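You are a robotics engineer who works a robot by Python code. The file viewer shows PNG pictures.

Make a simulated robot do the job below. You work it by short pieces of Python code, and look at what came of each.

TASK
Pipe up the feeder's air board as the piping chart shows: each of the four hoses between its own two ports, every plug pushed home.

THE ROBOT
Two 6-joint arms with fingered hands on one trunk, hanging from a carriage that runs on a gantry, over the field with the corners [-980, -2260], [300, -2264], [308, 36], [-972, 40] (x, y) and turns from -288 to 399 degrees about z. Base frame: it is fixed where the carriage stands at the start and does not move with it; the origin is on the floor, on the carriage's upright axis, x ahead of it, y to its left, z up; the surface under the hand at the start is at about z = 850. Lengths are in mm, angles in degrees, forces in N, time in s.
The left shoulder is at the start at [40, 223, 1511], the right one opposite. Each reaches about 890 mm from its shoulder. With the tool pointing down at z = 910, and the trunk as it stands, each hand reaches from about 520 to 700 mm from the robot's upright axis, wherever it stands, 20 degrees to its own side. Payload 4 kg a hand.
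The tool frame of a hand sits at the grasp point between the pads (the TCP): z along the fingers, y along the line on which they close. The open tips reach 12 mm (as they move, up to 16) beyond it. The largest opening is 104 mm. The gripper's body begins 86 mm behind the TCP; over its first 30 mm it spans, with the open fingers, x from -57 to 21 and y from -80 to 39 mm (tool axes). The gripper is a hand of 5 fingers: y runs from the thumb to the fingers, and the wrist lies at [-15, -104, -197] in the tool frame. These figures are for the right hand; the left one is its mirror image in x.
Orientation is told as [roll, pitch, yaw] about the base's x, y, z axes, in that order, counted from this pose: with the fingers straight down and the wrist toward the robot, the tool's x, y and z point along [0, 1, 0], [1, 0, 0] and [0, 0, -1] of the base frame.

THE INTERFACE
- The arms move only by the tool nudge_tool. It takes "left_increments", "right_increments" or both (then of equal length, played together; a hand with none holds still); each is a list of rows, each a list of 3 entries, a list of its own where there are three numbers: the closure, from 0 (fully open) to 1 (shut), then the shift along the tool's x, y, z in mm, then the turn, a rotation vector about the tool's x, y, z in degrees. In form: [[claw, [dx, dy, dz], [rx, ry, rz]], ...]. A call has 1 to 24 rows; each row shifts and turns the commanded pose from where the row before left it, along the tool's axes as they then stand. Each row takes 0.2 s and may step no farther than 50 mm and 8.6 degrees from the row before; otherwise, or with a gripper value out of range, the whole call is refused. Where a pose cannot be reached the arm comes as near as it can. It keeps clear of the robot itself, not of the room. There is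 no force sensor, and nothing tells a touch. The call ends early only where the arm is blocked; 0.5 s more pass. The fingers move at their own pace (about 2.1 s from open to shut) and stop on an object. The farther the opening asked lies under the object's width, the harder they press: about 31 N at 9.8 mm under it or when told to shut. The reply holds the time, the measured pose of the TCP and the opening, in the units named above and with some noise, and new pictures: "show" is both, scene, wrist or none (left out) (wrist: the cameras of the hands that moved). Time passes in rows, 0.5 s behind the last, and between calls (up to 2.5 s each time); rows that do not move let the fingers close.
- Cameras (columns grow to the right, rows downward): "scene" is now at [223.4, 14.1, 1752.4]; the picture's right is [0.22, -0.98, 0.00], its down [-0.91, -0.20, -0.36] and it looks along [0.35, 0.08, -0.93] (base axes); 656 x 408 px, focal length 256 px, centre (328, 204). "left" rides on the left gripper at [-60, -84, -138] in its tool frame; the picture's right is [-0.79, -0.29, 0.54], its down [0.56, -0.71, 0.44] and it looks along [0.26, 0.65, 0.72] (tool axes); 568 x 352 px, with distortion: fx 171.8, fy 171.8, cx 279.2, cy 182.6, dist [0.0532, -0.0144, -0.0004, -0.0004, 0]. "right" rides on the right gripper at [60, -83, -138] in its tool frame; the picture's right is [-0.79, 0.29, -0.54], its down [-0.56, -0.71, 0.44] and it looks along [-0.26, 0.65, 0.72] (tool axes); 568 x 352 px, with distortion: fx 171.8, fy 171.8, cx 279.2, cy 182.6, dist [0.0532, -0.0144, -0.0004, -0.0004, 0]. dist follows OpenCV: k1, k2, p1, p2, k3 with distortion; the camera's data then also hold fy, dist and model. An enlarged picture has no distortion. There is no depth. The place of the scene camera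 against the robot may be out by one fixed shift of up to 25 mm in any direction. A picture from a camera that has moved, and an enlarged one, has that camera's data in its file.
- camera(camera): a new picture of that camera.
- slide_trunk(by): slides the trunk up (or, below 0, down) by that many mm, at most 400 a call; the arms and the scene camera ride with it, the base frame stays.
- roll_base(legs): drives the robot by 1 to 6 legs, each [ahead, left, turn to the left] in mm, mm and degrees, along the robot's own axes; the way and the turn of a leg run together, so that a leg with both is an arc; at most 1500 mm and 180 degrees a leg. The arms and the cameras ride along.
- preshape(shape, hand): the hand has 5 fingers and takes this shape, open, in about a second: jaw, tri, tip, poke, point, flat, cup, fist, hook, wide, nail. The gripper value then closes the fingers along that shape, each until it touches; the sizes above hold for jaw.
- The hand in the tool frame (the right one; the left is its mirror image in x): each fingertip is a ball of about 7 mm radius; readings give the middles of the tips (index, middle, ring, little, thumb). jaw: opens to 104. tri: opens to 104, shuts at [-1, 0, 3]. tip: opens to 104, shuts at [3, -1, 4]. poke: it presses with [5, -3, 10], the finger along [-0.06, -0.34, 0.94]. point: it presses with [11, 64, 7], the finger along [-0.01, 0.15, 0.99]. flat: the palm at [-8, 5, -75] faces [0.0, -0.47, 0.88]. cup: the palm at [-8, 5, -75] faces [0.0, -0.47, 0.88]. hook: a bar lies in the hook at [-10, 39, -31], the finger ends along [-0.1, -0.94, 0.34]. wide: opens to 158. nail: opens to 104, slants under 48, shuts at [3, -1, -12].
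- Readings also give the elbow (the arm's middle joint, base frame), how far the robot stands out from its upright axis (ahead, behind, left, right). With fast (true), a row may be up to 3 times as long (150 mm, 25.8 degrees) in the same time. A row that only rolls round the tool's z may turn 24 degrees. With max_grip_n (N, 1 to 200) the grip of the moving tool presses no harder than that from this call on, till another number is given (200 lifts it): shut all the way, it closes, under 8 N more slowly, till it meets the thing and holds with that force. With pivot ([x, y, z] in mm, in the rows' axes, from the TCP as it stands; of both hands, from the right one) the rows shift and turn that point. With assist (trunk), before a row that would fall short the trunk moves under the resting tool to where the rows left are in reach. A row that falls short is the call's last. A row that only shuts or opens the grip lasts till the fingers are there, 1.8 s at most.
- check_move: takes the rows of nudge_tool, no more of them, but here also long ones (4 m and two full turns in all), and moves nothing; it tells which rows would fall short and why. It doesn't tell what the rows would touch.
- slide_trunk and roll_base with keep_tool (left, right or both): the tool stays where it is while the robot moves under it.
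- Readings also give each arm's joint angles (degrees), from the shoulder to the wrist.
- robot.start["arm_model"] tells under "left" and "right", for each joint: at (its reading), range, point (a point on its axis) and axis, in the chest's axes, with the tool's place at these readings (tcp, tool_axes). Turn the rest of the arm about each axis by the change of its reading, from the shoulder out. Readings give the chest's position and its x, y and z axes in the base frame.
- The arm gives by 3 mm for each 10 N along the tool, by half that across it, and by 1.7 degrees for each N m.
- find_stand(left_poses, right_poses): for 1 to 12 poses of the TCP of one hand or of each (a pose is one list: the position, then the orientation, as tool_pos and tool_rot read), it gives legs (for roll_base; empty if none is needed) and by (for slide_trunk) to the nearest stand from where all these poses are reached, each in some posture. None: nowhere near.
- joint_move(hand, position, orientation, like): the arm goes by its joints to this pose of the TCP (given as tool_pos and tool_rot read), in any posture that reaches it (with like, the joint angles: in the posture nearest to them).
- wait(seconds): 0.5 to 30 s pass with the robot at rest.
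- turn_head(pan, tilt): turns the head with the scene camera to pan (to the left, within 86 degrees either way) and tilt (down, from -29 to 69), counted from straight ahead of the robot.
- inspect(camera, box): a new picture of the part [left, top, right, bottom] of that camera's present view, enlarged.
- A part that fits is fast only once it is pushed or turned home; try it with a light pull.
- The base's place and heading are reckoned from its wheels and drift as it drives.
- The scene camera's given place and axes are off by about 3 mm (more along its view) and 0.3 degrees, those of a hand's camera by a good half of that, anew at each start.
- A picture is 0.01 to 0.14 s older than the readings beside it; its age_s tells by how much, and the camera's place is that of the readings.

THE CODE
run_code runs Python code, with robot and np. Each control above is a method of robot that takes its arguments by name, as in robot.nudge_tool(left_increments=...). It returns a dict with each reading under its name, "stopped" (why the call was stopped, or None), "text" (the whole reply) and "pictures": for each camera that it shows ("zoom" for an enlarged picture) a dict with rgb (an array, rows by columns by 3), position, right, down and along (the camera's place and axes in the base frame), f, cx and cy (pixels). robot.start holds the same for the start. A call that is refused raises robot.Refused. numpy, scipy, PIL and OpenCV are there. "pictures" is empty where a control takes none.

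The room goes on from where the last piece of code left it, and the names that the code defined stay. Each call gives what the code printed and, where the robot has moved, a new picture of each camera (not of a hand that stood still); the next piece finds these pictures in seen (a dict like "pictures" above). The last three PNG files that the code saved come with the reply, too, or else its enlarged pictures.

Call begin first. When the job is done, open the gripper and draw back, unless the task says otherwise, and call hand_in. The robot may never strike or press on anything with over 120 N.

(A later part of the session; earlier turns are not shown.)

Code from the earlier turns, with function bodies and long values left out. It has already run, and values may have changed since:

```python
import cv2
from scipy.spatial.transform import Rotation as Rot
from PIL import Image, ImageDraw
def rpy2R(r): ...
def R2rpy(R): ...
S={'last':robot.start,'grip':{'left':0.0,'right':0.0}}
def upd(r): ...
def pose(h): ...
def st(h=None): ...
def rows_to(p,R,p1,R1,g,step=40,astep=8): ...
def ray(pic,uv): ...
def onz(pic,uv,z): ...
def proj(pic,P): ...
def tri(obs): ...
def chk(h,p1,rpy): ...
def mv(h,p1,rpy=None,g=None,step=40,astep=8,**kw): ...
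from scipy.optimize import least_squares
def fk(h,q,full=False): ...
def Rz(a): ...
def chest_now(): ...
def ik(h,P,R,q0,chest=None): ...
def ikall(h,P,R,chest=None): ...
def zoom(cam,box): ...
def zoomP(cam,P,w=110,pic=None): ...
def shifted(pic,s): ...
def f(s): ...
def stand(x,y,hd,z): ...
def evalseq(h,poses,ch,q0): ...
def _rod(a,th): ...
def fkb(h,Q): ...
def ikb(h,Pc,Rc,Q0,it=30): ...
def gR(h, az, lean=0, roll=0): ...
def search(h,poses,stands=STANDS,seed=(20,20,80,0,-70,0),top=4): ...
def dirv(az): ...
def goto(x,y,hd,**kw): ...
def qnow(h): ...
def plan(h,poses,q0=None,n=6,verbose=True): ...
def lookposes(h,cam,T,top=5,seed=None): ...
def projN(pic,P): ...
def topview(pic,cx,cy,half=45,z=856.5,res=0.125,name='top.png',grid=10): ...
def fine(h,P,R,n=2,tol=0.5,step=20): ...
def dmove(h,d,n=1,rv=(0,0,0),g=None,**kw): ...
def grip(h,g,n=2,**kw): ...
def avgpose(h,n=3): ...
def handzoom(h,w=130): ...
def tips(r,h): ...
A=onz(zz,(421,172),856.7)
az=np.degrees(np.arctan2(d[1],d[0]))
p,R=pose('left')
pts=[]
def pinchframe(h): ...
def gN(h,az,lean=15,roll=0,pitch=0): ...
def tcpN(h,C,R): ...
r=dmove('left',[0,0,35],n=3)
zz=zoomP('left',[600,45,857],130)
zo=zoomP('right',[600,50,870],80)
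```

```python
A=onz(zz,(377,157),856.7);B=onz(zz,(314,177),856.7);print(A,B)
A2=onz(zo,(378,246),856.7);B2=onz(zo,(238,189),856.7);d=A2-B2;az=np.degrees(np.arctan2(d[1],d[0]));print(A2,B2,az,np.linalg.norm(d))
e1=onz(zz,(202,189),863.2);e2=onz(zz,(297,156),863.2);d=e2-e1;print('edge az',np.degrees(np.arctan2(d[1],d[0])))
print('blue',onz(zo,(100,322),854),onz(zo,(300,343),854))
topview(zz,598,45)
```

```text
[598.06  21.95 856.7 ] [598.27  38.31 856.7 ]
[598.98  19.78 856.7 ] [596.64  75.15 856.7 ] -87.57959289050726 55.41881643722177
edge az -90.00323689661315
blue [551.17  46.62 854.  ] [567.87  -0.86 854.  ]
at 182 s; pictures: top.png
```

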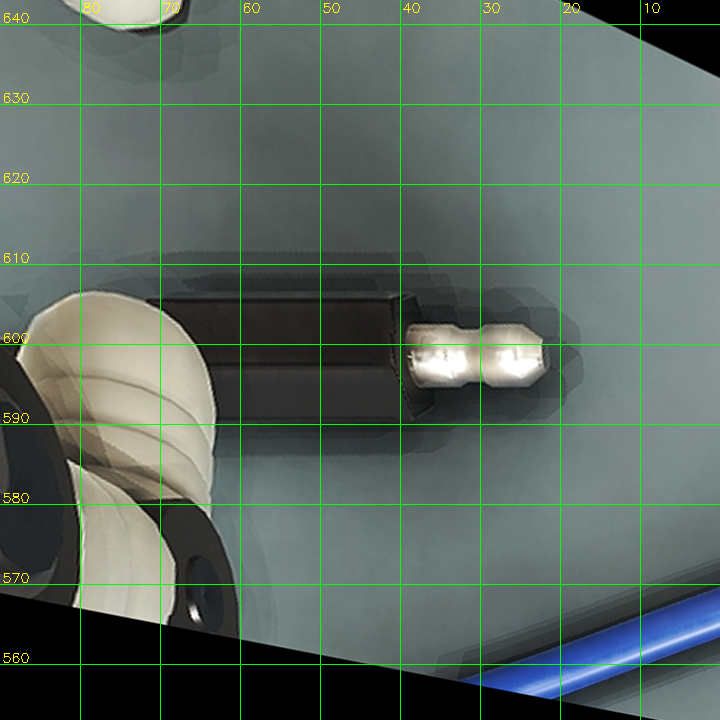

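```python
A=np.array([598.5,22,856.7]);az=-90
R=gN('left',az,15);C=A-33*dirv(az)+[4,0,0]
plan('left',[(tcpN('left',[C[0],C[1],895],R),R),(tcpN('left',[C[0],C[1],858],R),R),(tcpN('left',[560,150,900],gN('left',-40)),gN('left',-40)),(tcpN('left',[590,277,885],gN('left',0)),gN('left',0)),(tcpN('left',[648,277,885],gN('left',0)),gN('left',0))])
r=mv('left',tcpN('left',[C[0],C[1],895],R),R,g=0.75)
r=mv('left',tcpN('left',[C[0],C[1],864],R),R,step=10)
def pc(h):
    p,R=pose(h);return p+R@pinchframe(h)[0]
print(pc('left'))
r=dmove('left',np.array([C[0],C[1],857.5])-pc('left'),n=3);print(pc('left'))
zo1=zoomP('right',[600,55,870],75)
r=grip('left',1.0,n=3,max_grip_n=5);print(tips(r,'left'),pc('left'))
r=dmove('left',[0,0,24],n=3);print(tips(r,'left'))
r=grip('left',1.0,n=3,max_grip_n=12);print(tips(r,'left'))
zz=zoomP('left',pc('left')+12*dirv(az),130);zo=zoomP('right',pc('left'),75)
```

```text
plan [603.79  55.87 881.93] [-18.  21.  96.  10. -44.  44.] margin 38.0 elbow [ 193.  113. 1157.] wrist [ 499.   93. 1076.]
  plan [603.79  55.87 844.93] [-15.  19.  88.  10. -38.  40.] margin 41.6 elbow [ 201.   95. 1149.] wrist [ 499.   93. 1039.]
  plan [560.16 151.54 886.93] [-24.  22.  96. -15. -60. 104.] margin 41.9 elbow [ 163.  126. 1168.] wrist [ 465.   95. 1081.]
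  plan [589.13 278.29 871.93] [ -9.  30.  75.  -5. -73. 130.] margin 41.5 elbow [ 256.  143. 1172.] wrist [ 552.  174. 1066.]
  plan [647.13 278.29 871.93] [  4.  28.  61.  -8. -71. 126.] margin 41.9 elbow [ 317.  115. 1169.] wrist [ 610.  174. 1066.]
[601.96  55.58 863.57]
[602.96  55.48 858.37]
open 12.5 [[-7.2, 10.9, -12.9], [9.9, -3.9, -54.1]] [-0.1, -14.9, -13.8]
z 845.0 open 12.5 idx [-7.2, 10.9, -12.9] mid [9.9, -3.9, -54.1] th [-0.1, -14.9, -13.8] [602.26  55.75 858.07]
z 867.7 open 12.5 idx [-7.1, 10.2, -13.2] mid [9.5, -2.3, -55.1] th [-0.1, -14.9, -13.8]
open 8.8 [[-6.9, 9.5, -11.6], [10.0, -3.2, -58.1]] [0.9, -13.9, -13.1]
z 867.6 open 8.8 idx [-6.9, 9.5, -11.6] mid [10.0, -3.2, -58.1] th [0.9, -13.9, -13.1]
at 192 s; pictures: scene, left, 228_zoom.png, 233_zoom.png, 235_zoom.png
```

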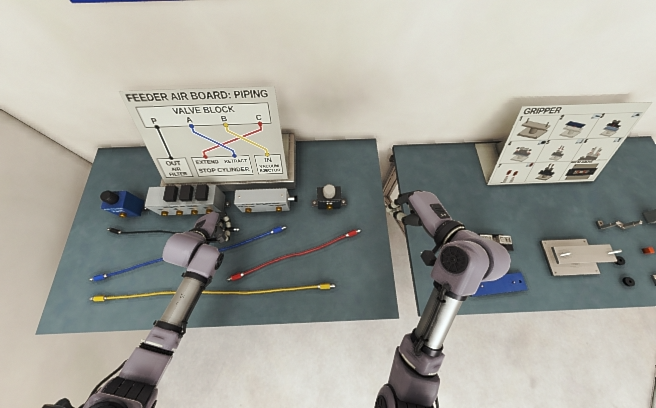

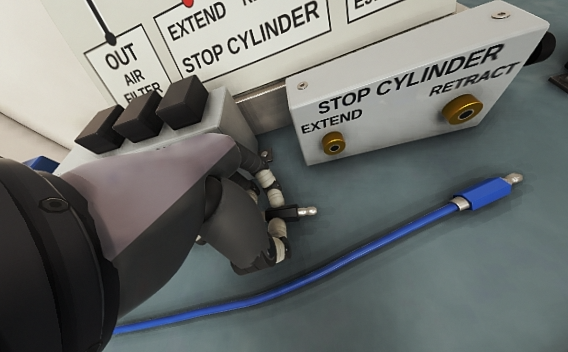

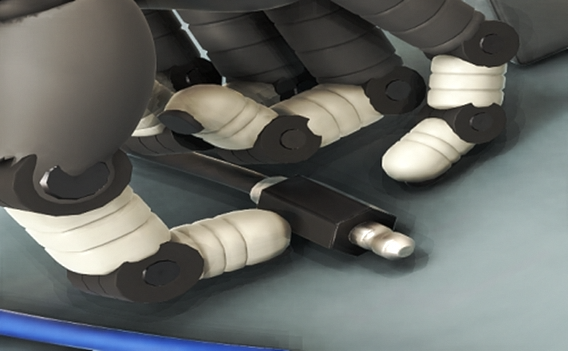

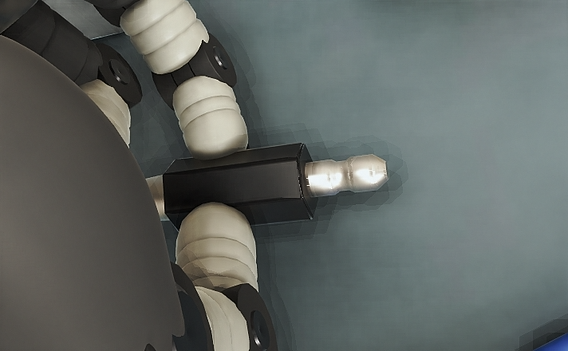

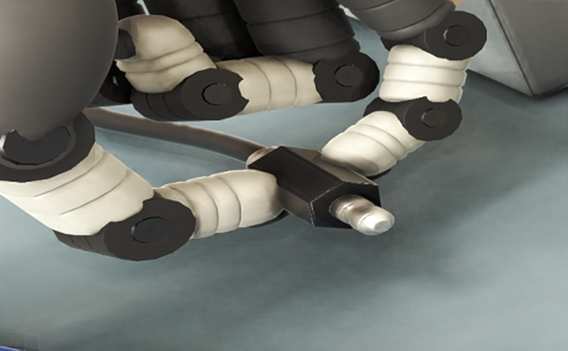

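```python
def mvN(h,C,az,lean=15,roll=0,pitch=0,**kw):
    R=gN(h,az,lean,roll,pitch);return mv(h,tcpN(h,C,R),R,**kw)
r=mvN('left',[595,70,895],-75,step=12,astep=4)
r=mvN('left',[590,160,895],-35,step=12,astep=4);print(tips(r,'left'))
zz=zoomP('left',pc('left')+12*dirv(-35),130)
zs=zoomP('scene',[560,300,860],200)
```

```text
z 881.2 open 8.5 idx [-6.9, 9.5, -11.6] mid [10.0, -3.2, -58.1] th [-1.0, -14.5, -13.1]
at 199 s; pictures: scene, left, 240_zoom.png, 242_zoom.png
```

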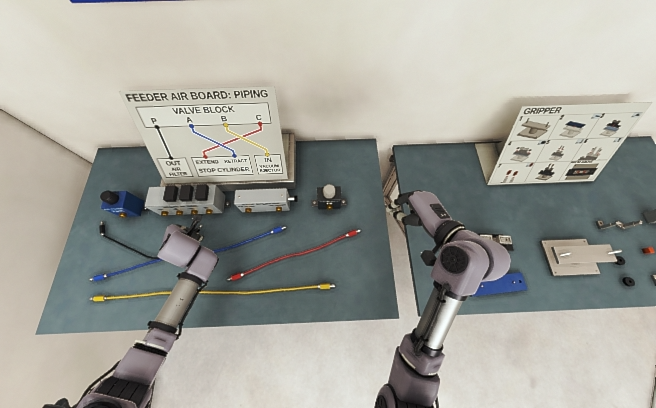

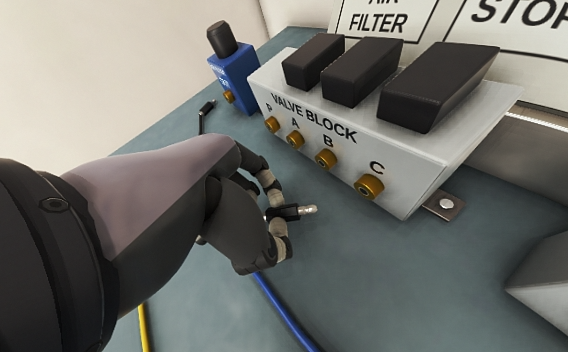

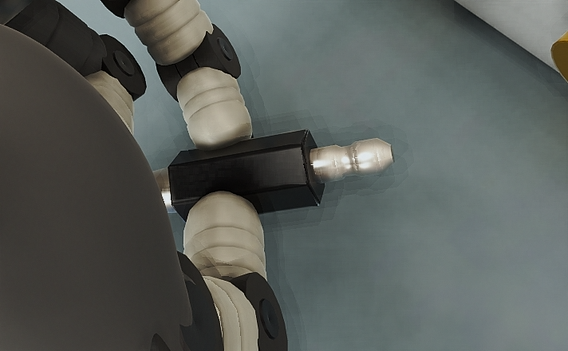

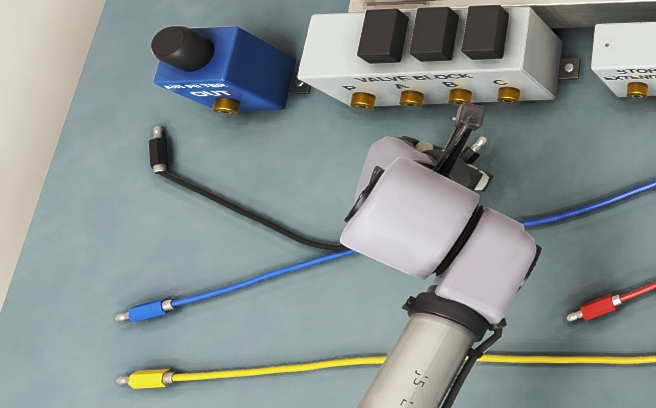

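```python
r=mvN('left',[595,230,895],-10,step=12,astep=4)
r=mvN('left',[605,277,886],0,step=12,astep=4);print(tips(r,'left'),pc('left'));st('left')
zz=zoomP('left',[640,277,885],150)
zo=zoomP('right',[640,277,885],70)
zs=zoomP('scene',[640,277,885],110)
```

```text
z 871.5 open 8.5 idx [-6.9, 9.5, -11.6] mid [10.0, -3.2, -58.1] th [-1.0, -14.5, -13.1] [602.42 276.02 884.57]
left [601.6, 277.3, 871.5] [-14.6, 4.2, 105.3] open 8.5 J [-6.6, 29.2, 0.0, 72.6, -6.0, -73.1, 129.3] elb [268.1, 138.1, 1167.8]
base [132.5, -231.9, -14.8] chest [133.0, -231.6, 1471.4] t 204.0
at 205 s; pictures: scene, left, 247_zoom.png, 249_zoom.png, 251_zoom.png
```

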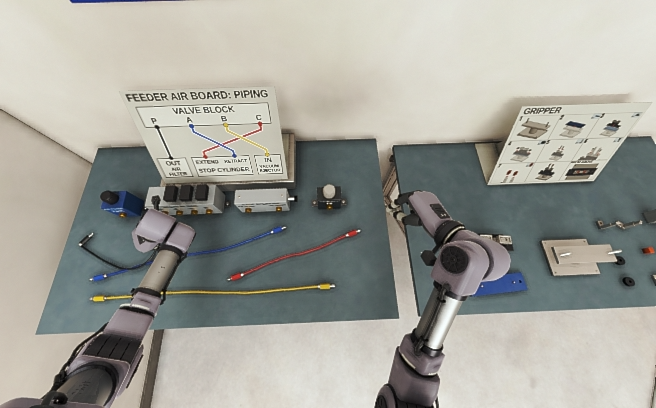

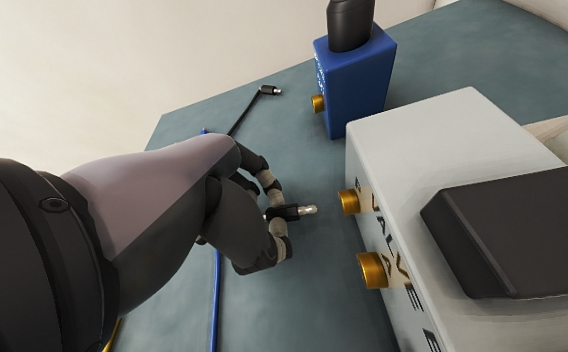

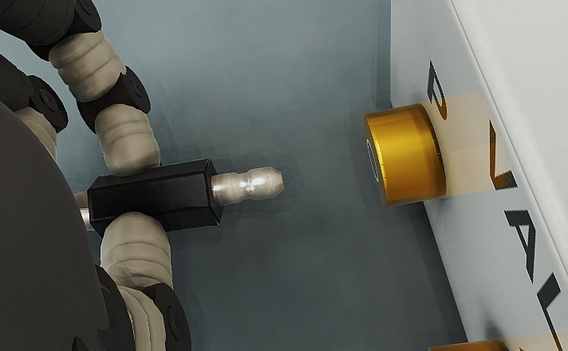

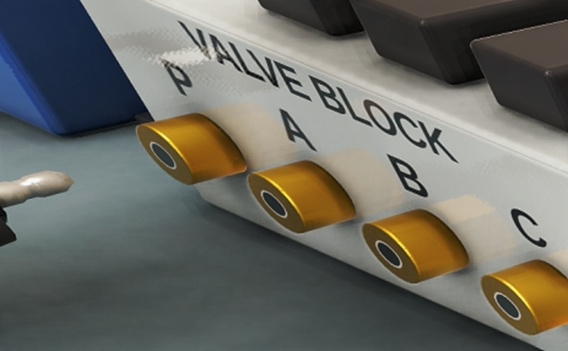

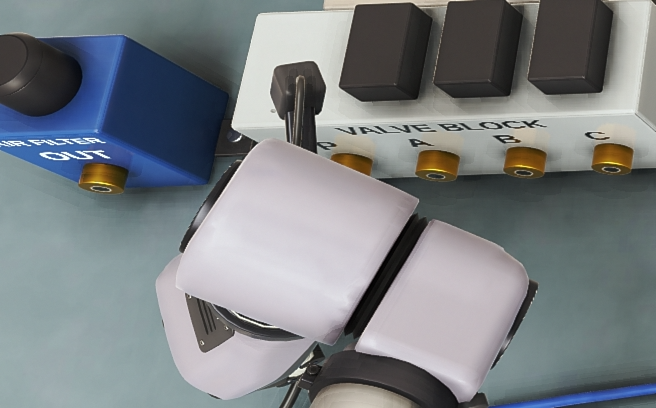

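```python
def cm(h,p1,rpy):
    r=chk(h,p1,rpy);t=r['text'].split('\n')[0];print(t[:300]);return 'fall short' not in t
p,R=pose('right')
for P1,rp in [([600,-380,1030],[50,-35,25]),([600,-330,1000],[55,-37,25]),([580,-400,1020],[50,-35,30]),([620,-280,1020],[55,-37,22])]:
    print(P1,rp);cm('right',P1,rp)
```

```text
[600, -380, 1030] [50, -35, 25]
every row is in reach
[600, -330, 1000] [55, -37, 25]
every row is in reach
[580, -400, 1020] [50, -35, 30]
every row is in reach
[620, -280, 1020] [55, -37, 22]
every row is in reach
at 207 s; pictures: scene
```

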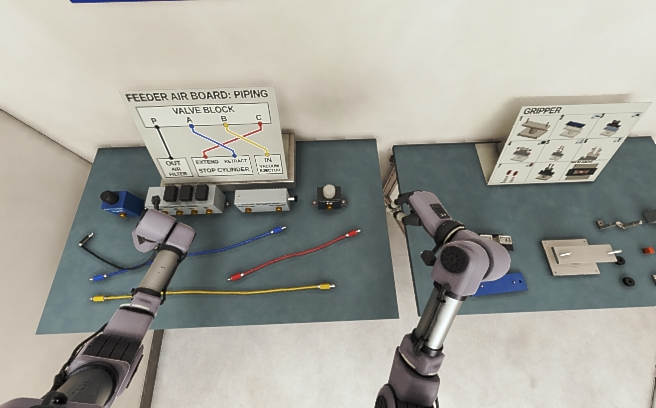

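```python
if cm('right',[580,-330,1020],[55,-37,22]): r=mv('right',[580,-330,1020],[55,-37,22])
if cm('right',[575,-235,950],[60,-37,20]): r=mv('right',[575,-235,950],[60,-37,20],step=25)
st('right')
zo=zoomP('right',[635,277,885],60)
zz=zoomP('left',[635,277,885],110)
```

```text
every row is in reach
every row is in reach
right [574.2, -235.7, 949.4] [60.2, -37.1, 19.5] open 0.0 J [17.5, -10.4, 0.0, 49.4, 89.3, -73.7, -70.4] elb [256.8, -432.6, 1158.4]
base [132.5, -231.9, -14.8] chest [133.0, -231.6, 1471.4] t 212.5
at 213 s; pictures: scene, right, 263_zoom.png, 265_zoom.png
```

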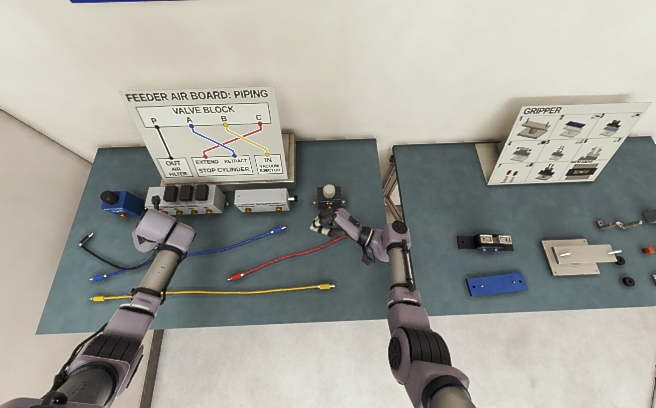

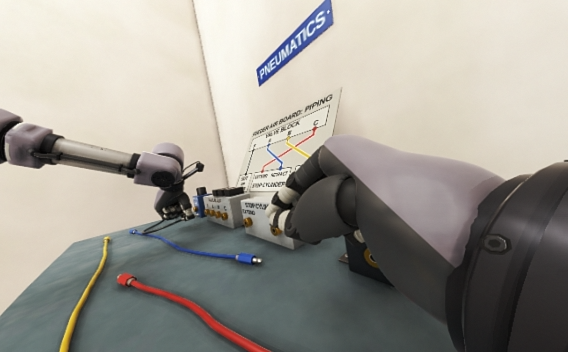

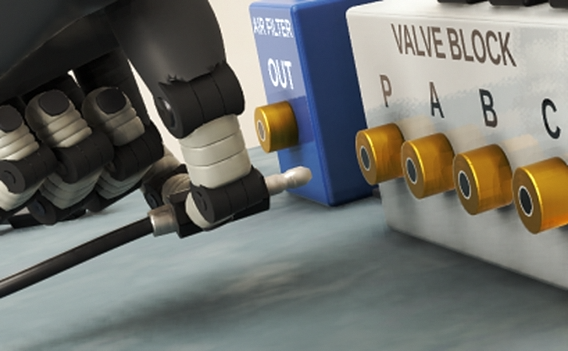

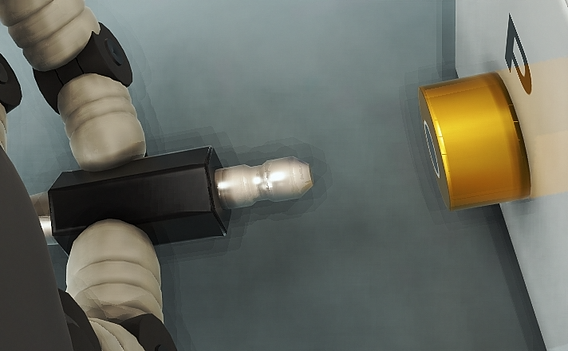

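```python
def regd(pic,P,uv):
    q=dict(pic);e=np.array(uv,float)-proj(pic,P);q['cx']=pic['cx']+e[0];q['cy']=pic['cy']+e[1];return q
def circ(C,a,r,n=24):
    a=a/np.linalg.norm(a);u=np.cross(a,[0,0,1.]);u/=np.linalg.norm(u);v=np.cross(a,u);t=np.linspace(0,2*np.pi,n+1)
    return C+r*(np.cos(t)[:,None]*u+np.sin(t)[:,None]*v)
def overlay(pic,T=None,a=None,port=None,k=2):
    im=cv2.resize(np.ascontiguousarray(pic['rgb']),None,fx=k,fy=k,interpolation=cv2.INTER_CUBIC)
    def dr(P,c):
        uv=((projN(pic,P)+0.0)*k*8).astype(np.int32);cv2.polylines(im,[uv],False,c,1,cv2.LINE_AA,3)
    if T is not None:
        for s,rr in [(0,2),(3,4),(16,4),(16,8),(46,8),(53,5)]: dr(circ(T-s*a,a,rr),(0,255,0))
        dr(np.array([T+30*a,T-60*a]),(0,255,0))
    if port is not None:
        X=np.array([1.,0,0])
        for s,rr in [(0,4.6),(0,11),(12,11)]: dr(circ(port+s*X,X,rr),(255,0,255))
        dr(np.array([port-70*X,port+12*X]),(255,0,255))
    return im
def fitplug(obs,T0):
    def f(x):
        a=np.array([1,x[3],x[4]]);a/=np.linalg.norm(a);res=[]
        for pic,s,uv in obs:
            sc_=np.linalg.norm(x[:3]-pic['position'])/pic['f']
            res+=list((proj(pic,x[:3]-s*a)-uv)*np.sqrt(sc_))
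        return res
    s=least_squares(f,np.r_[T0,0,0]);a=np.array([1,s.x[3],s.x[4]]);a/=np.linalg.norm(a)
    print('tip',s.x[:3],'yaw %.1f up %.1f'%(np.degrees(np.arctan2(a[1],a[0])),np.degrees(np.arcsin(a[2]))),'res',s.fun.round(1))
    return s.x[:3],a
def save2(ims,name='ov.png'):
    Image.fromarray(np.concatenate(ims,0)).save(name)
print(tri([(zz,(431.5,149)),(zo,(365,159))]))
PP=np.array([663.3,277.2,885])
h1=regd(zz,PP,(431.5,149));o1=regd(zo,PP,(365,159))
T,a=fitplug([(h1,0,(309,176)),(h1,16,(222,189)),(h1,46,(61,211)),(o1,0,(308,175)),(o1,53,(154,222))],PP-[25,0,0])
print('rel',T-PP)
save2([overlay(h1,T,a,PP),overlay(o1,T,a,PP)])
```

```text
(array([660.81, 276.57, 885.39]), array([2.01, 2.01]))
tip [643.31 276.6  884.89] yaw -3.4 up 2.0 res [ 1.1 -0.3 -0.9 -0.1  0.3  0.4  1.5 -0.2 -2.   0.3]
rel [-19.99  -0.6   -0.11]
at 213 s; pictures: ov.png
```

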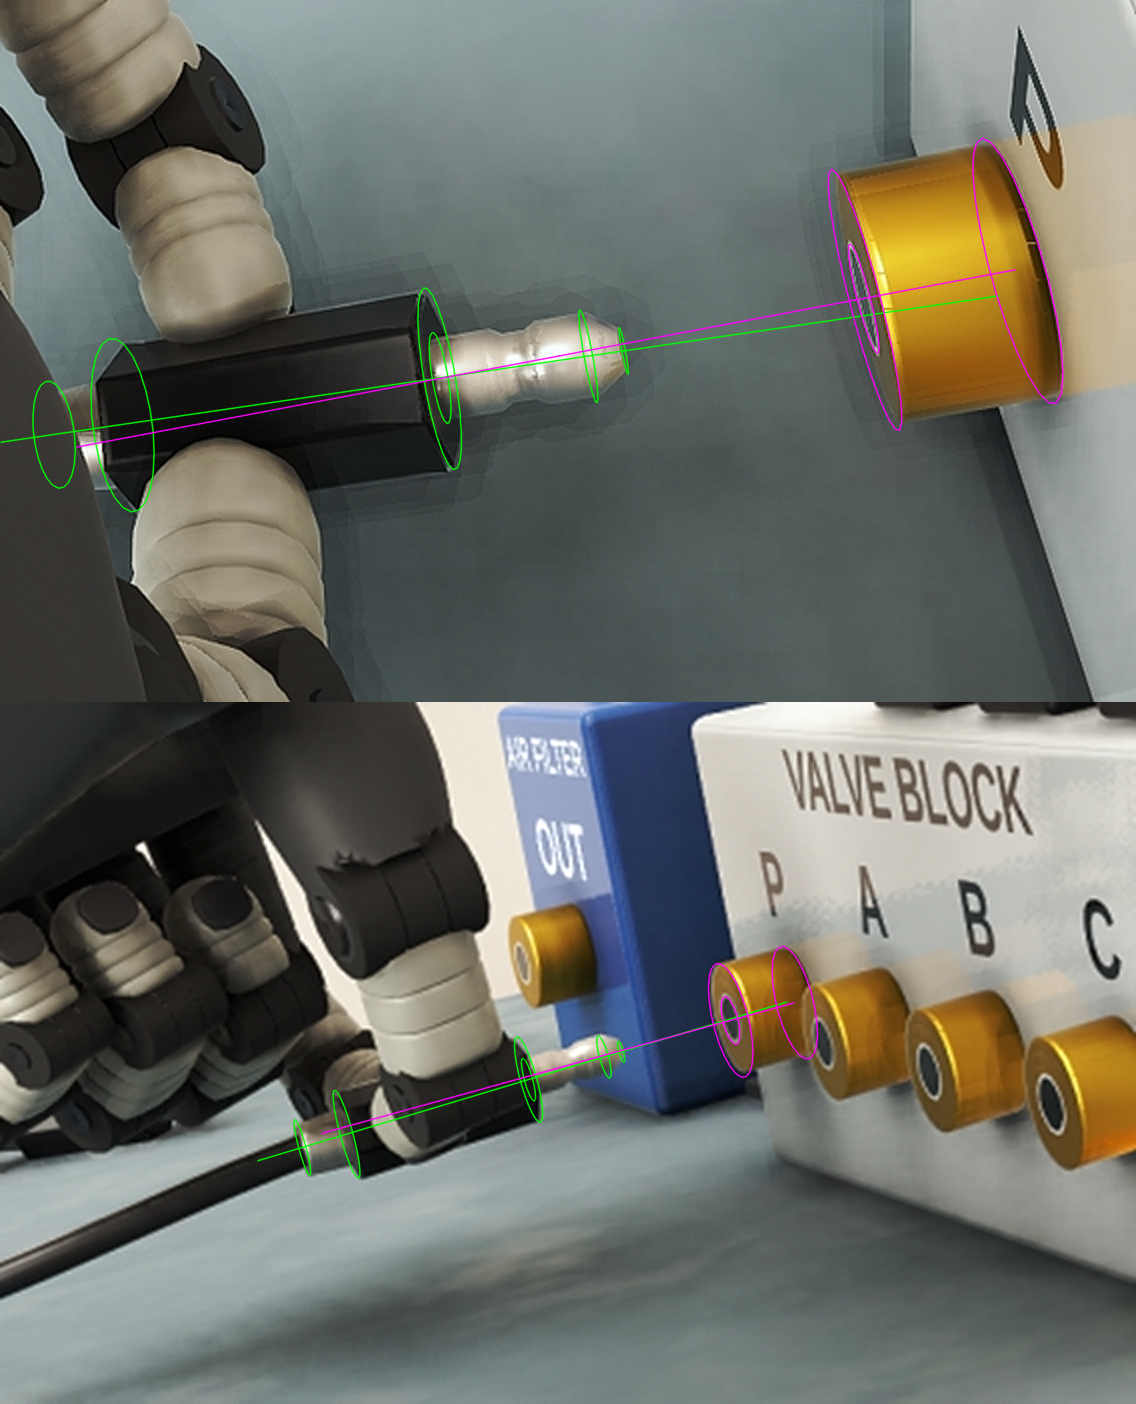

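```python
def adj(h,d,yaw=0,up=0,n=2,s=36,roll=0,**kw):
    # shift the plug tip by d (base axes) and turn the plug about its tip (plug assumed to point along +x)
    p,R=pose(h);piv=R.T@(pc(h)+np.array([s,0,0.])-p)
    rv=np.array([roll,-up,yaw],float)
    return upd(robot.nudge_tool(**{h+'_increments':[[S['grip'][h],(R.T@np.array(d,float)/n).tolist(),(R.T@rv/n).tolist()]]*n},pivot=piv.tolist(),**kw))
r=adj('left',[16,0.6,0.1],yaw=3.0,up=-1.5,n=4);print(tips(r,'left'),pc('left'))
zo=zoomP('right',[645,277,885],50)
zz=zoomP('left',[645,277,885],100)
```

```text
z 873.8 open 8.2 idx [-6.9, 9.5, -11.6] mid [10.0, -3.2, -58.1] th [0.7, -13.5, -13.6] [621.05 275.62 886.85]
at 217 s; pictures: scene, left, 269_zoom.png, 271_zoom.png
```

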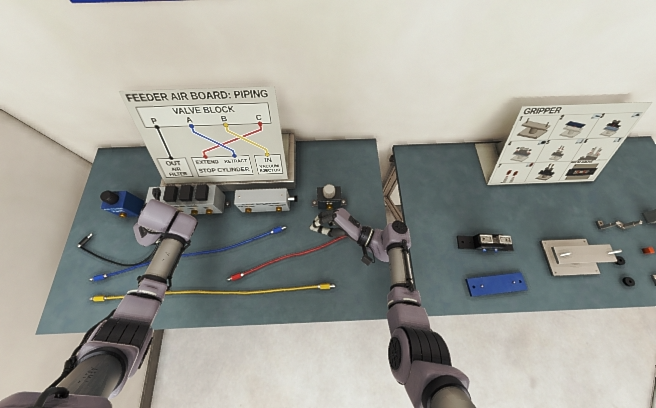

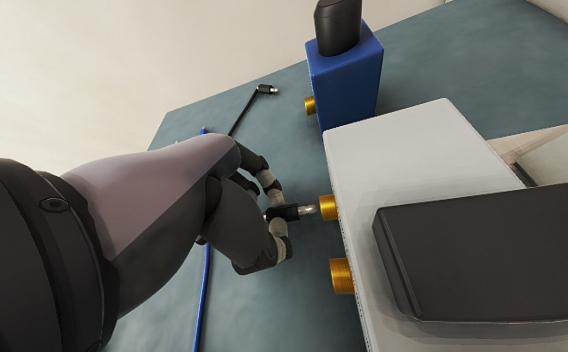

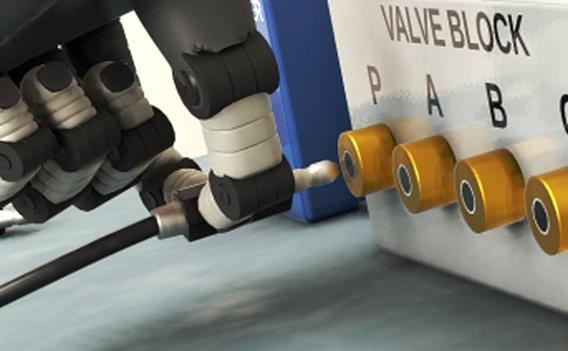

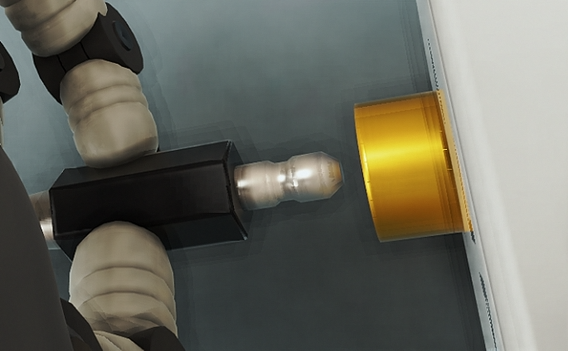

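```python
h1=regd(zz,PP,(367,173));o1=regd(zo,PP,(349,165))
T,a=fitplug([(h1,0,(341,173)),(h1,16,(240,188)),(h1,46,(62,213)),(o1,0,(337,170)),(o1,53,(158,223))],PP-[5,0,0])
print('rel',T-PP)
e=PP-T
if np.hypot(e[1],e[2])<2:
    r=dmove('left',[0,e[1],e[2]]);r=grip('left',1.0,n=2,max_grip_n=20)
    r=dmove('left',[11,0,0],n=5);print(tips(r,'left'),pc('left'))
zo=zoomP('right',[645,277,885],50)
zz=zoomP('left',[645,277,885],100)
```

```text
tip [659.63 278.08 884.46] yaw -0.4 up 0.8 res [ 0.5 -0.1  0.2  0.   1.3  0.5 -0.3 -0.2 -2.  -0.3]
rel [-3.67  0.88 -0.54]
open 8.4 [[-6.9, 9.5, -11.6], [10.0, -3.2, -58.1]] [0.5, -13.7, -14.1]
z 872.9 open 7.6 idx [-6.9, 9.5, -11.6] mid [10.0, -3.2, -58.1] th [0.1, -13.2, -13.5] [629.88 274.23 885.95]
at 222 s; pictures: scene, left, 277_zoom.png, 279_zoom.png
```

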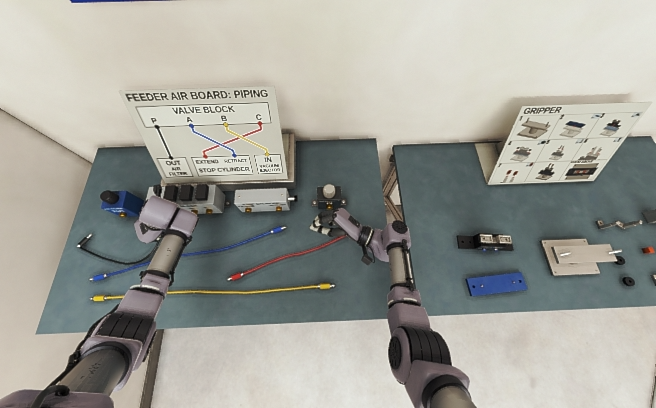

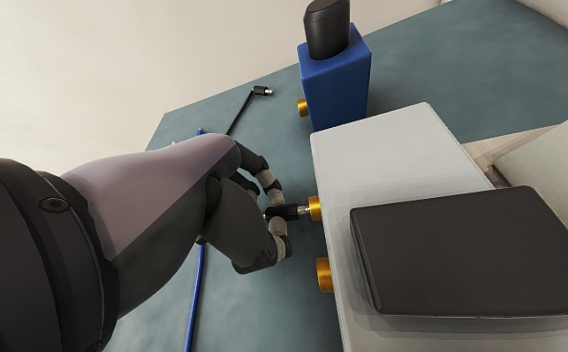

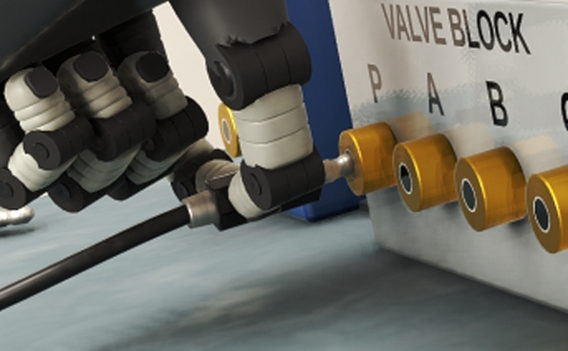

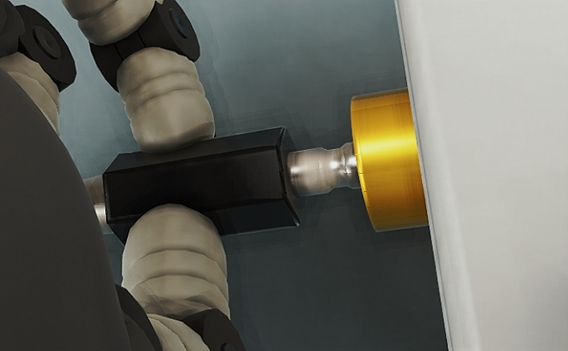

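```python
r=dmove('left',[6,0,0],n=3);print(tips(r,'left'),pc('left'))
zz1=zoomP('left',[645,277,885],100)
r=dmove('left',[5,0,0],n=3);print(tips(r,'left'),pc('left'))
zo=zoomP('right',[645,277,885],50)
zz=zoomP('left',[645,277,885],100)
```

```text
z 874.2 open 7.5 idx [-6.9, 9.5, -11.6] mid [10.0, -3.2, -58.1] th [0.9, -12.2, -13.0] [632.58 276.43 887.25]
z 872.6 open 7.8 idx [-6.9, 9.5, -11.6] mid [10.0, -3.2, -58.1] th [2.0, -11.7, -14.7] [634.9  274.21 885.64]
at 226 s; pictures: scene, left, 283_zoom.png, 286_zoom.png, 288_zoom.png
```

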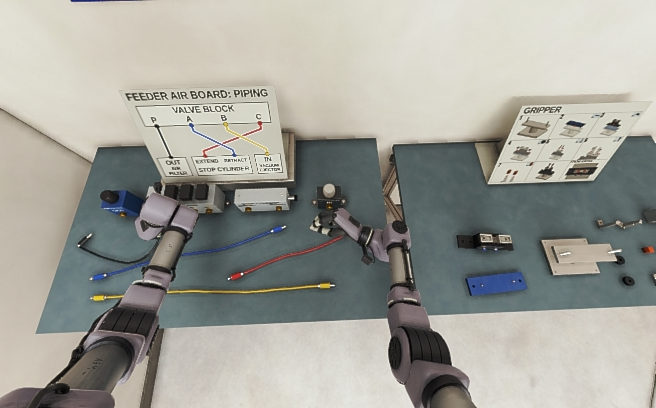

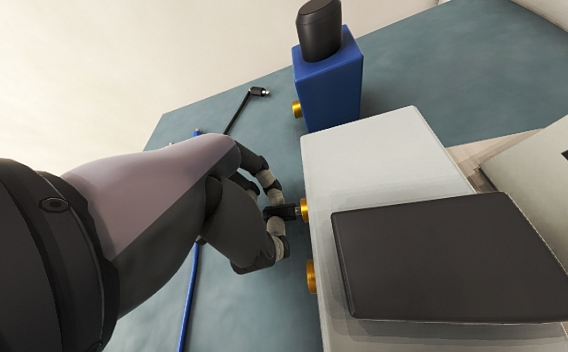

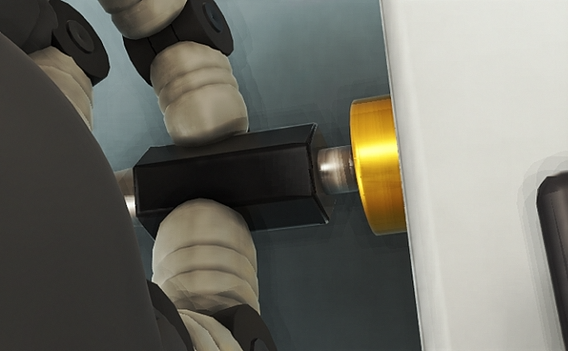

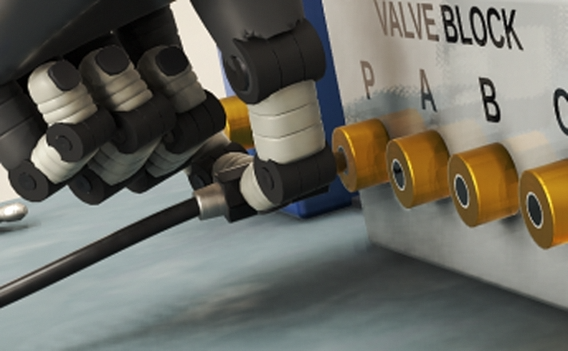

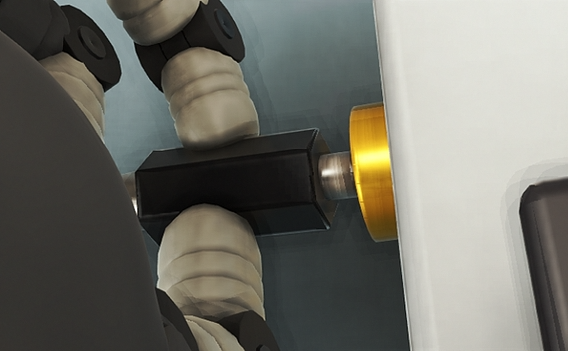

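```python
st('left');print(R2rpy(gN('left',3,15,0,1.5)))
r=grip('left',1.0,n=2,max_grip_n=30)
r=dmove('left',[3,0,0],n=2);print(tips(r,'left'),pc('left'),r['left_tool_rot'])
zz1=zoomP('left',[645,277,885],100)
r=dmove('left',[3,0,0],n=2);print(tips(r,'left'),pc('left'),r['left_tool_rot'])
zo=zoomP('right',[645,277,885],50)
zz=zoomP('left',[645,277,885],100)
```

```text
left [633.6, 275.4, 872.6] [-12.8, 3.8, 108.5] open 7.8 J [3.0, 27.6, 0.0, 63.1, -7.0, -74.6, 126.9] elb [314.3, 114.3, 1167.3]
base [132.4, -231.9, -14.8] chest [132.3, -231.6, 1471.0] t 226.0
[-13.     3.69 108.58]
open 8.4 [[-6.9, 9.5, -11.6], [10.0, -3.2, -58.1]] [2.0, -11.7, -14.7]
z 872.7 open 8.0 idx [-7.1, 8.8, -12.5] mid [10.0, -3.2, -58.1] th [2.0, -11.7, -14.7] [636.92 274.67 885.74] [-12.8, 3.6, 108.6]
z 871.9 open 8.2 idx [-7.1, 8.8, -12.5] mid [10.0, -3.2, -58.1] th [4.2, -9.8, -14.7] [639.91 275.72 884.94] [-12.8, 3.8, 108.8]
at 231 s; pictures: scene, left, 293_zoom.png, 296_zoom.png, 298_zoom.png
```

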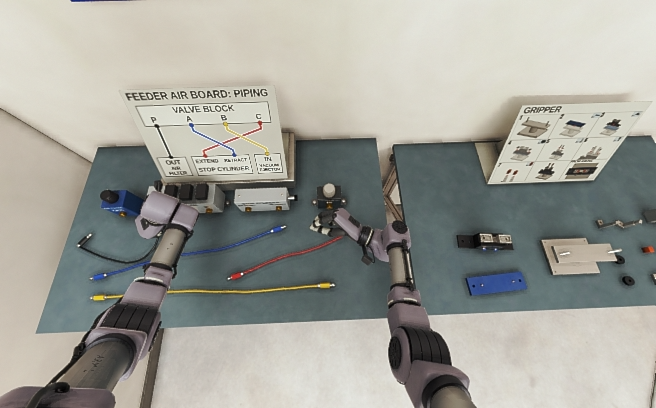

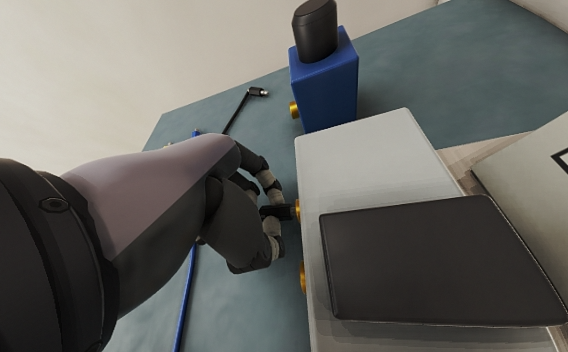

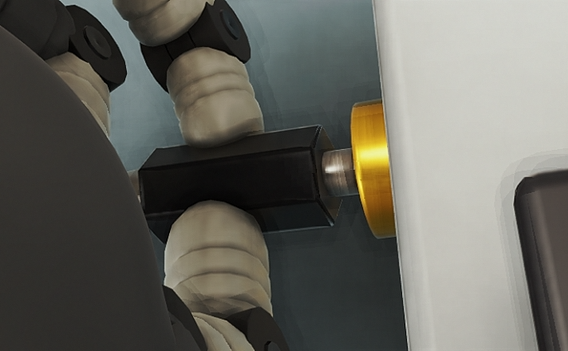

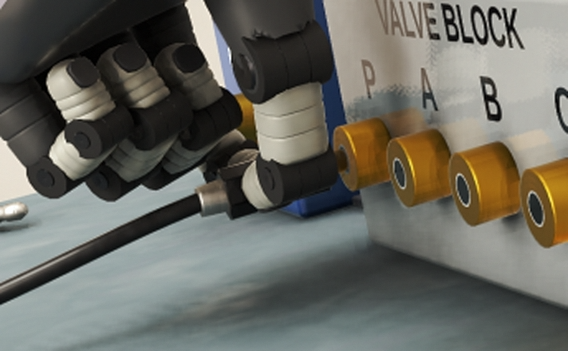

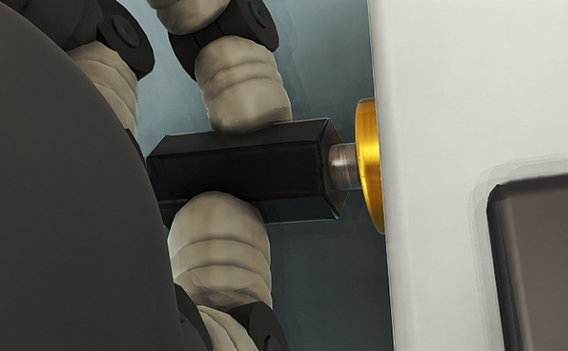

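```python
r=dmove('left',[-7,0,0],n=4);print(tips(r,'left'),pc('left'),r['left_tool_rot'])
zz1=zoomP('left',[645,277,885],100)
r=dmove('left',[-4,0,0],n=2);print(tips(r,'left'),pc('left'),r['left_tool_rot'])
zz2=zoomP('left',[645,277,885],100)
r=dmove('left',[-3,0,0],n=2);print(tips(r,'left'),pc('left'),r['left_tool_rot'])
zz=zoomP('left',[645,277,885],100)
```

```text
z 873.8 open 7.4 idx [-7.1, 8.9, -11.3] mid [10.0, -3.2, -58.1] th [3.5, -10.8, -14.6] [639.68 274.93 886.85] [-12.9, 3.9, 108.5]
z 874.6 open 7.2 idx [-7.1, 8.9, -11.3] mid [10.1, -1.5, -58.9] th [1.5, -11.6, -14.1] [638.32 273.03 887.65] [-13.1, 4.0, 108.4]
z 874.3 open 7.2 idx [-7.1, 8.9, -11.3] mid [10.1, -1.5, -58.9] th [1.1, -11.5, -14.3] [638.02 273.91 887.35] [-13.1, 3.9, 108.1]
at 237 s; pictures: scene, right, left, 302_zoom.png, 305_zoom.png, 308_zoom.png
```

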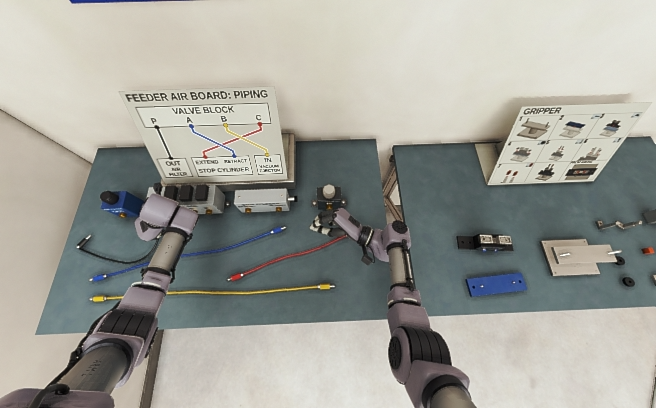

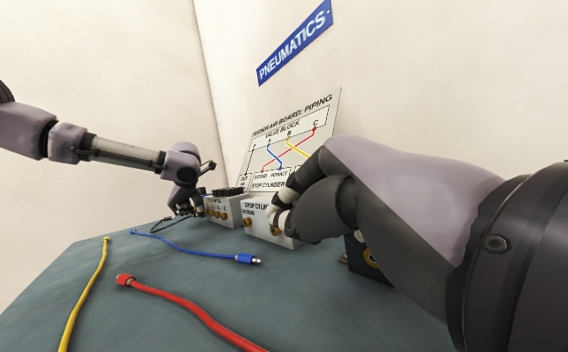

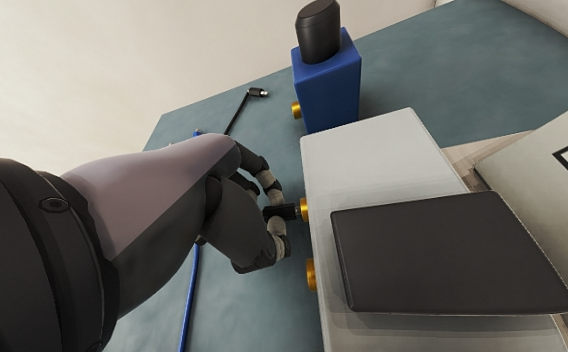

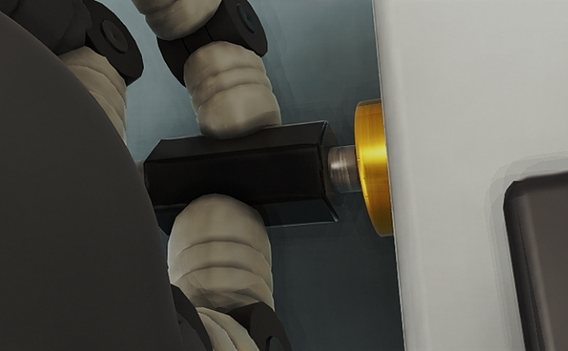

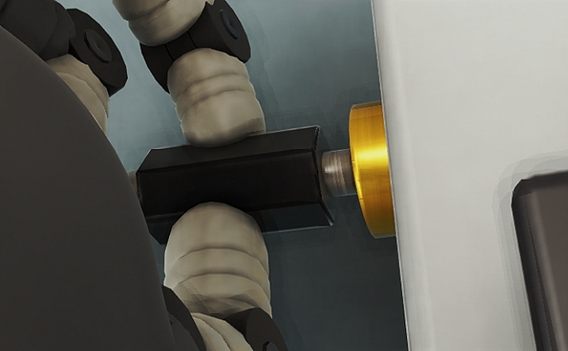

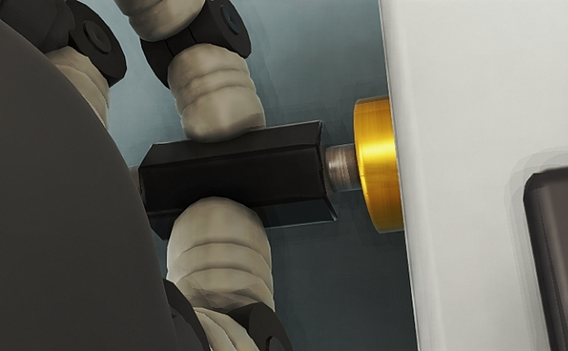

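```python
r=dmove('left',[-3,0,0],n=2);print(tips(r,'left'),pc('left'),r['left_tool_rot'])
zz1=zoomP('left',[645,277,885],100)
r=dmove('left',[-3,0,0],n=2);print(tips(r,'left'),pc('left'),r['left_tool_rot'])
zz=zoomP('left',[645,277,885],100)
```

```text
z 873.6 open 7.2 idx [-7.1, 8.9, -11.3] mid [10.1, -1.5, -58.9] th [1.1, -11.5, -14.3] [630.99 274.35 886.65] [-12.8, 4.0, 108.3]
z 874.5 open 7.1 idx [-7.1, 8.9, -11.3] mid [10.0, -2.5, -59.8] th [0.2, -13.7, -12.9] [627.87 274.23 887.55] [-12.9, 3.9, 108.4]
at 241 s; pictures: scene, left, 312_zoom.png, 315_zoom.png
```

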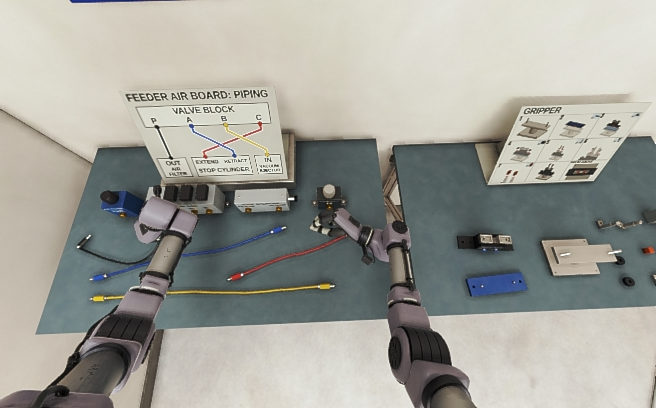

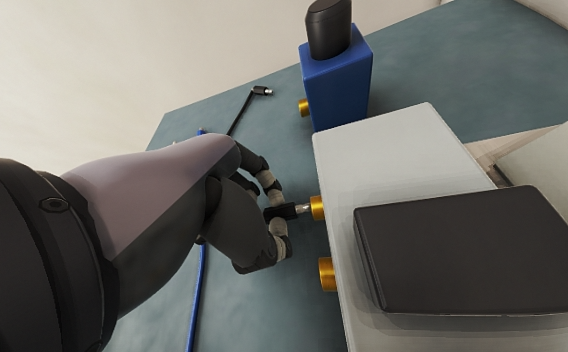

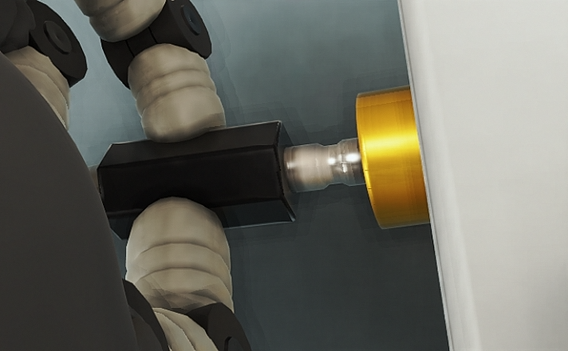

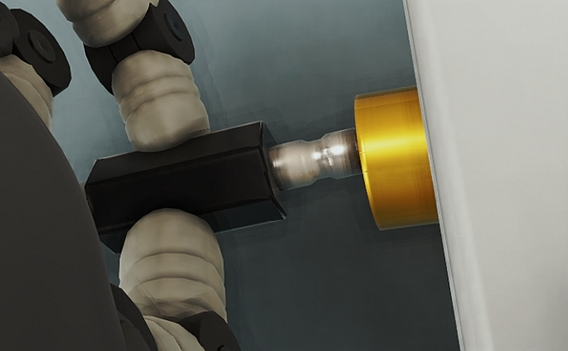

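```python
zo=zoomP('right',[645,277,885],50)
zz=zoomP('left',[645,277,885],100)
h1=regd(zz,PP,(366,162));o1=regd(zo,PP,(349,165))
save2([overlay(h1,None,None,PP),overlay(o1,None,None,PP)])
```

```text
at 243 s; pictures: ov.png
```

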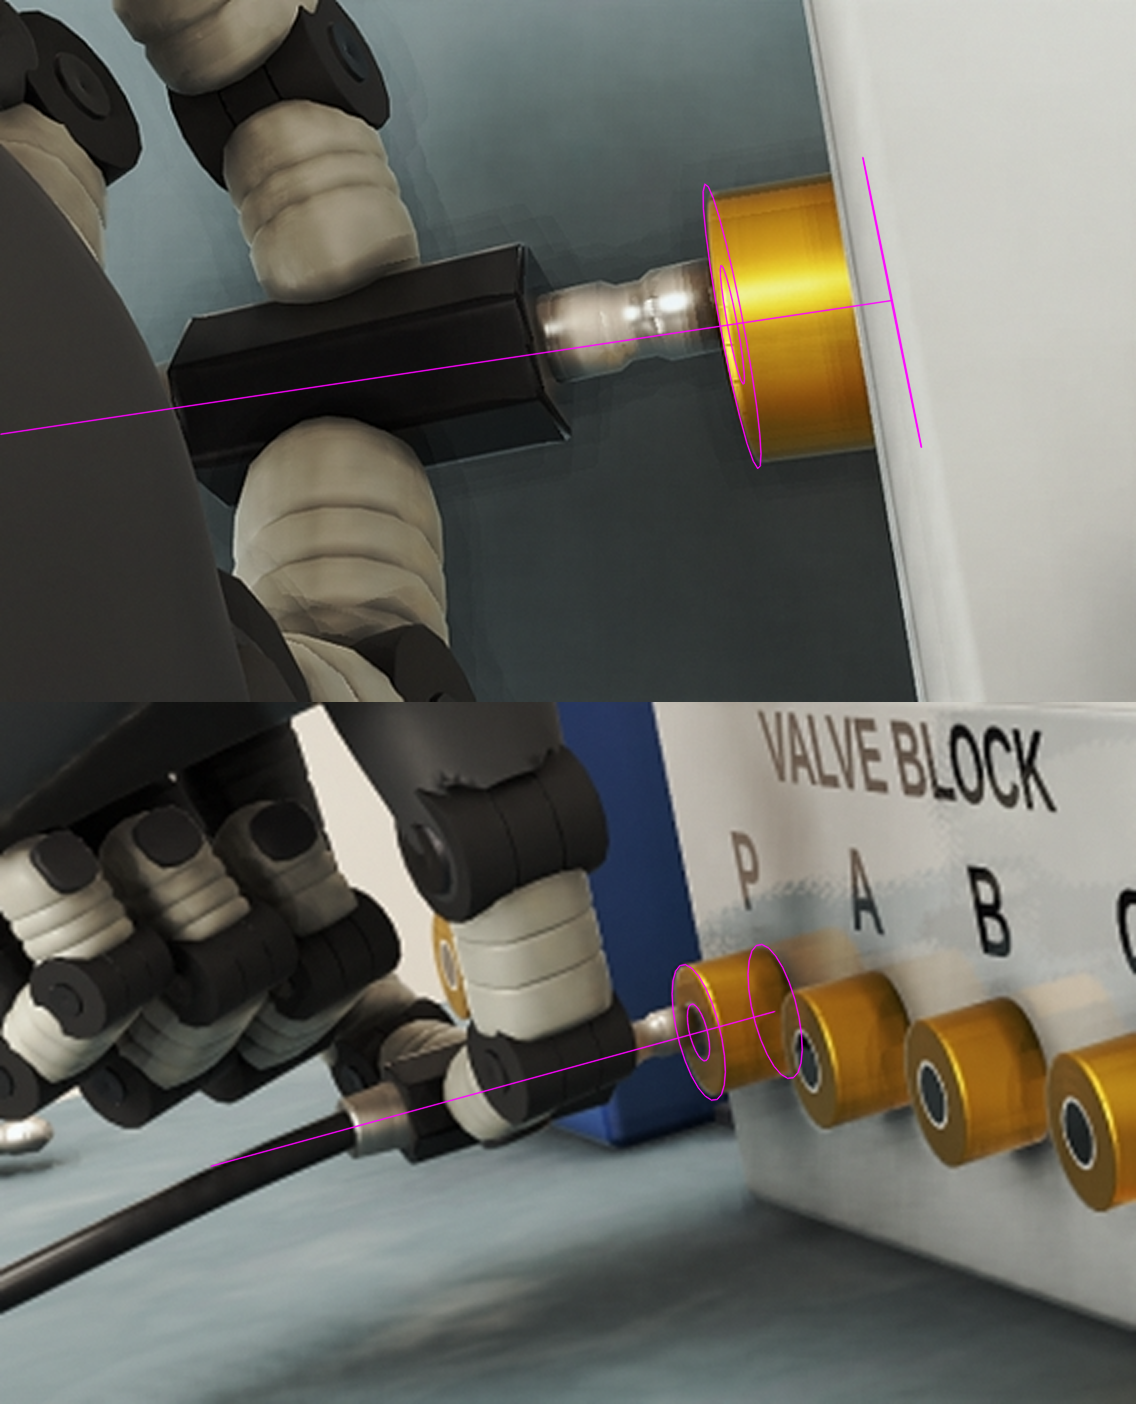

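```python
r=dmove('left',[3,-0.7,0],n=2)
r=dmove('left',[10,0.5,0],n=5);print(tips(r,'left'),pc('left'))
zz1=zoomP('left',[645,277,885],100)
r=grip('left',0.84,n=2,max_grip_n=200);print(tips(r,'left'),pc('left'))
zz=zoomP('left',[645,277,885],100)
zo=zoomP('right',[645,277,885],50)
```

```text
z 873.1 open 6.5 idx [-7.1, 8.9, -11.3] mid [10.3, -1.9, -58.6] th [3.9, -10.3, -14.3] [637.71 275.52 886.14]
open 17.4 [[-7.1, 13.8, -12.1], [9.9, -3.8, -49.8]] [-0.4, -16.2, -12.7]
z 873.6 open 17.4 idx [-7.1, 13.8, -12.1] mid [9.9, -3.8, -49.8] th [-0.4, -16.2, -12.7] [640.79 274.59 886.64]
at 250 s; pictures: scene, left, 324_zoom.png, 327_zoom.png, 329_zoom.png
```

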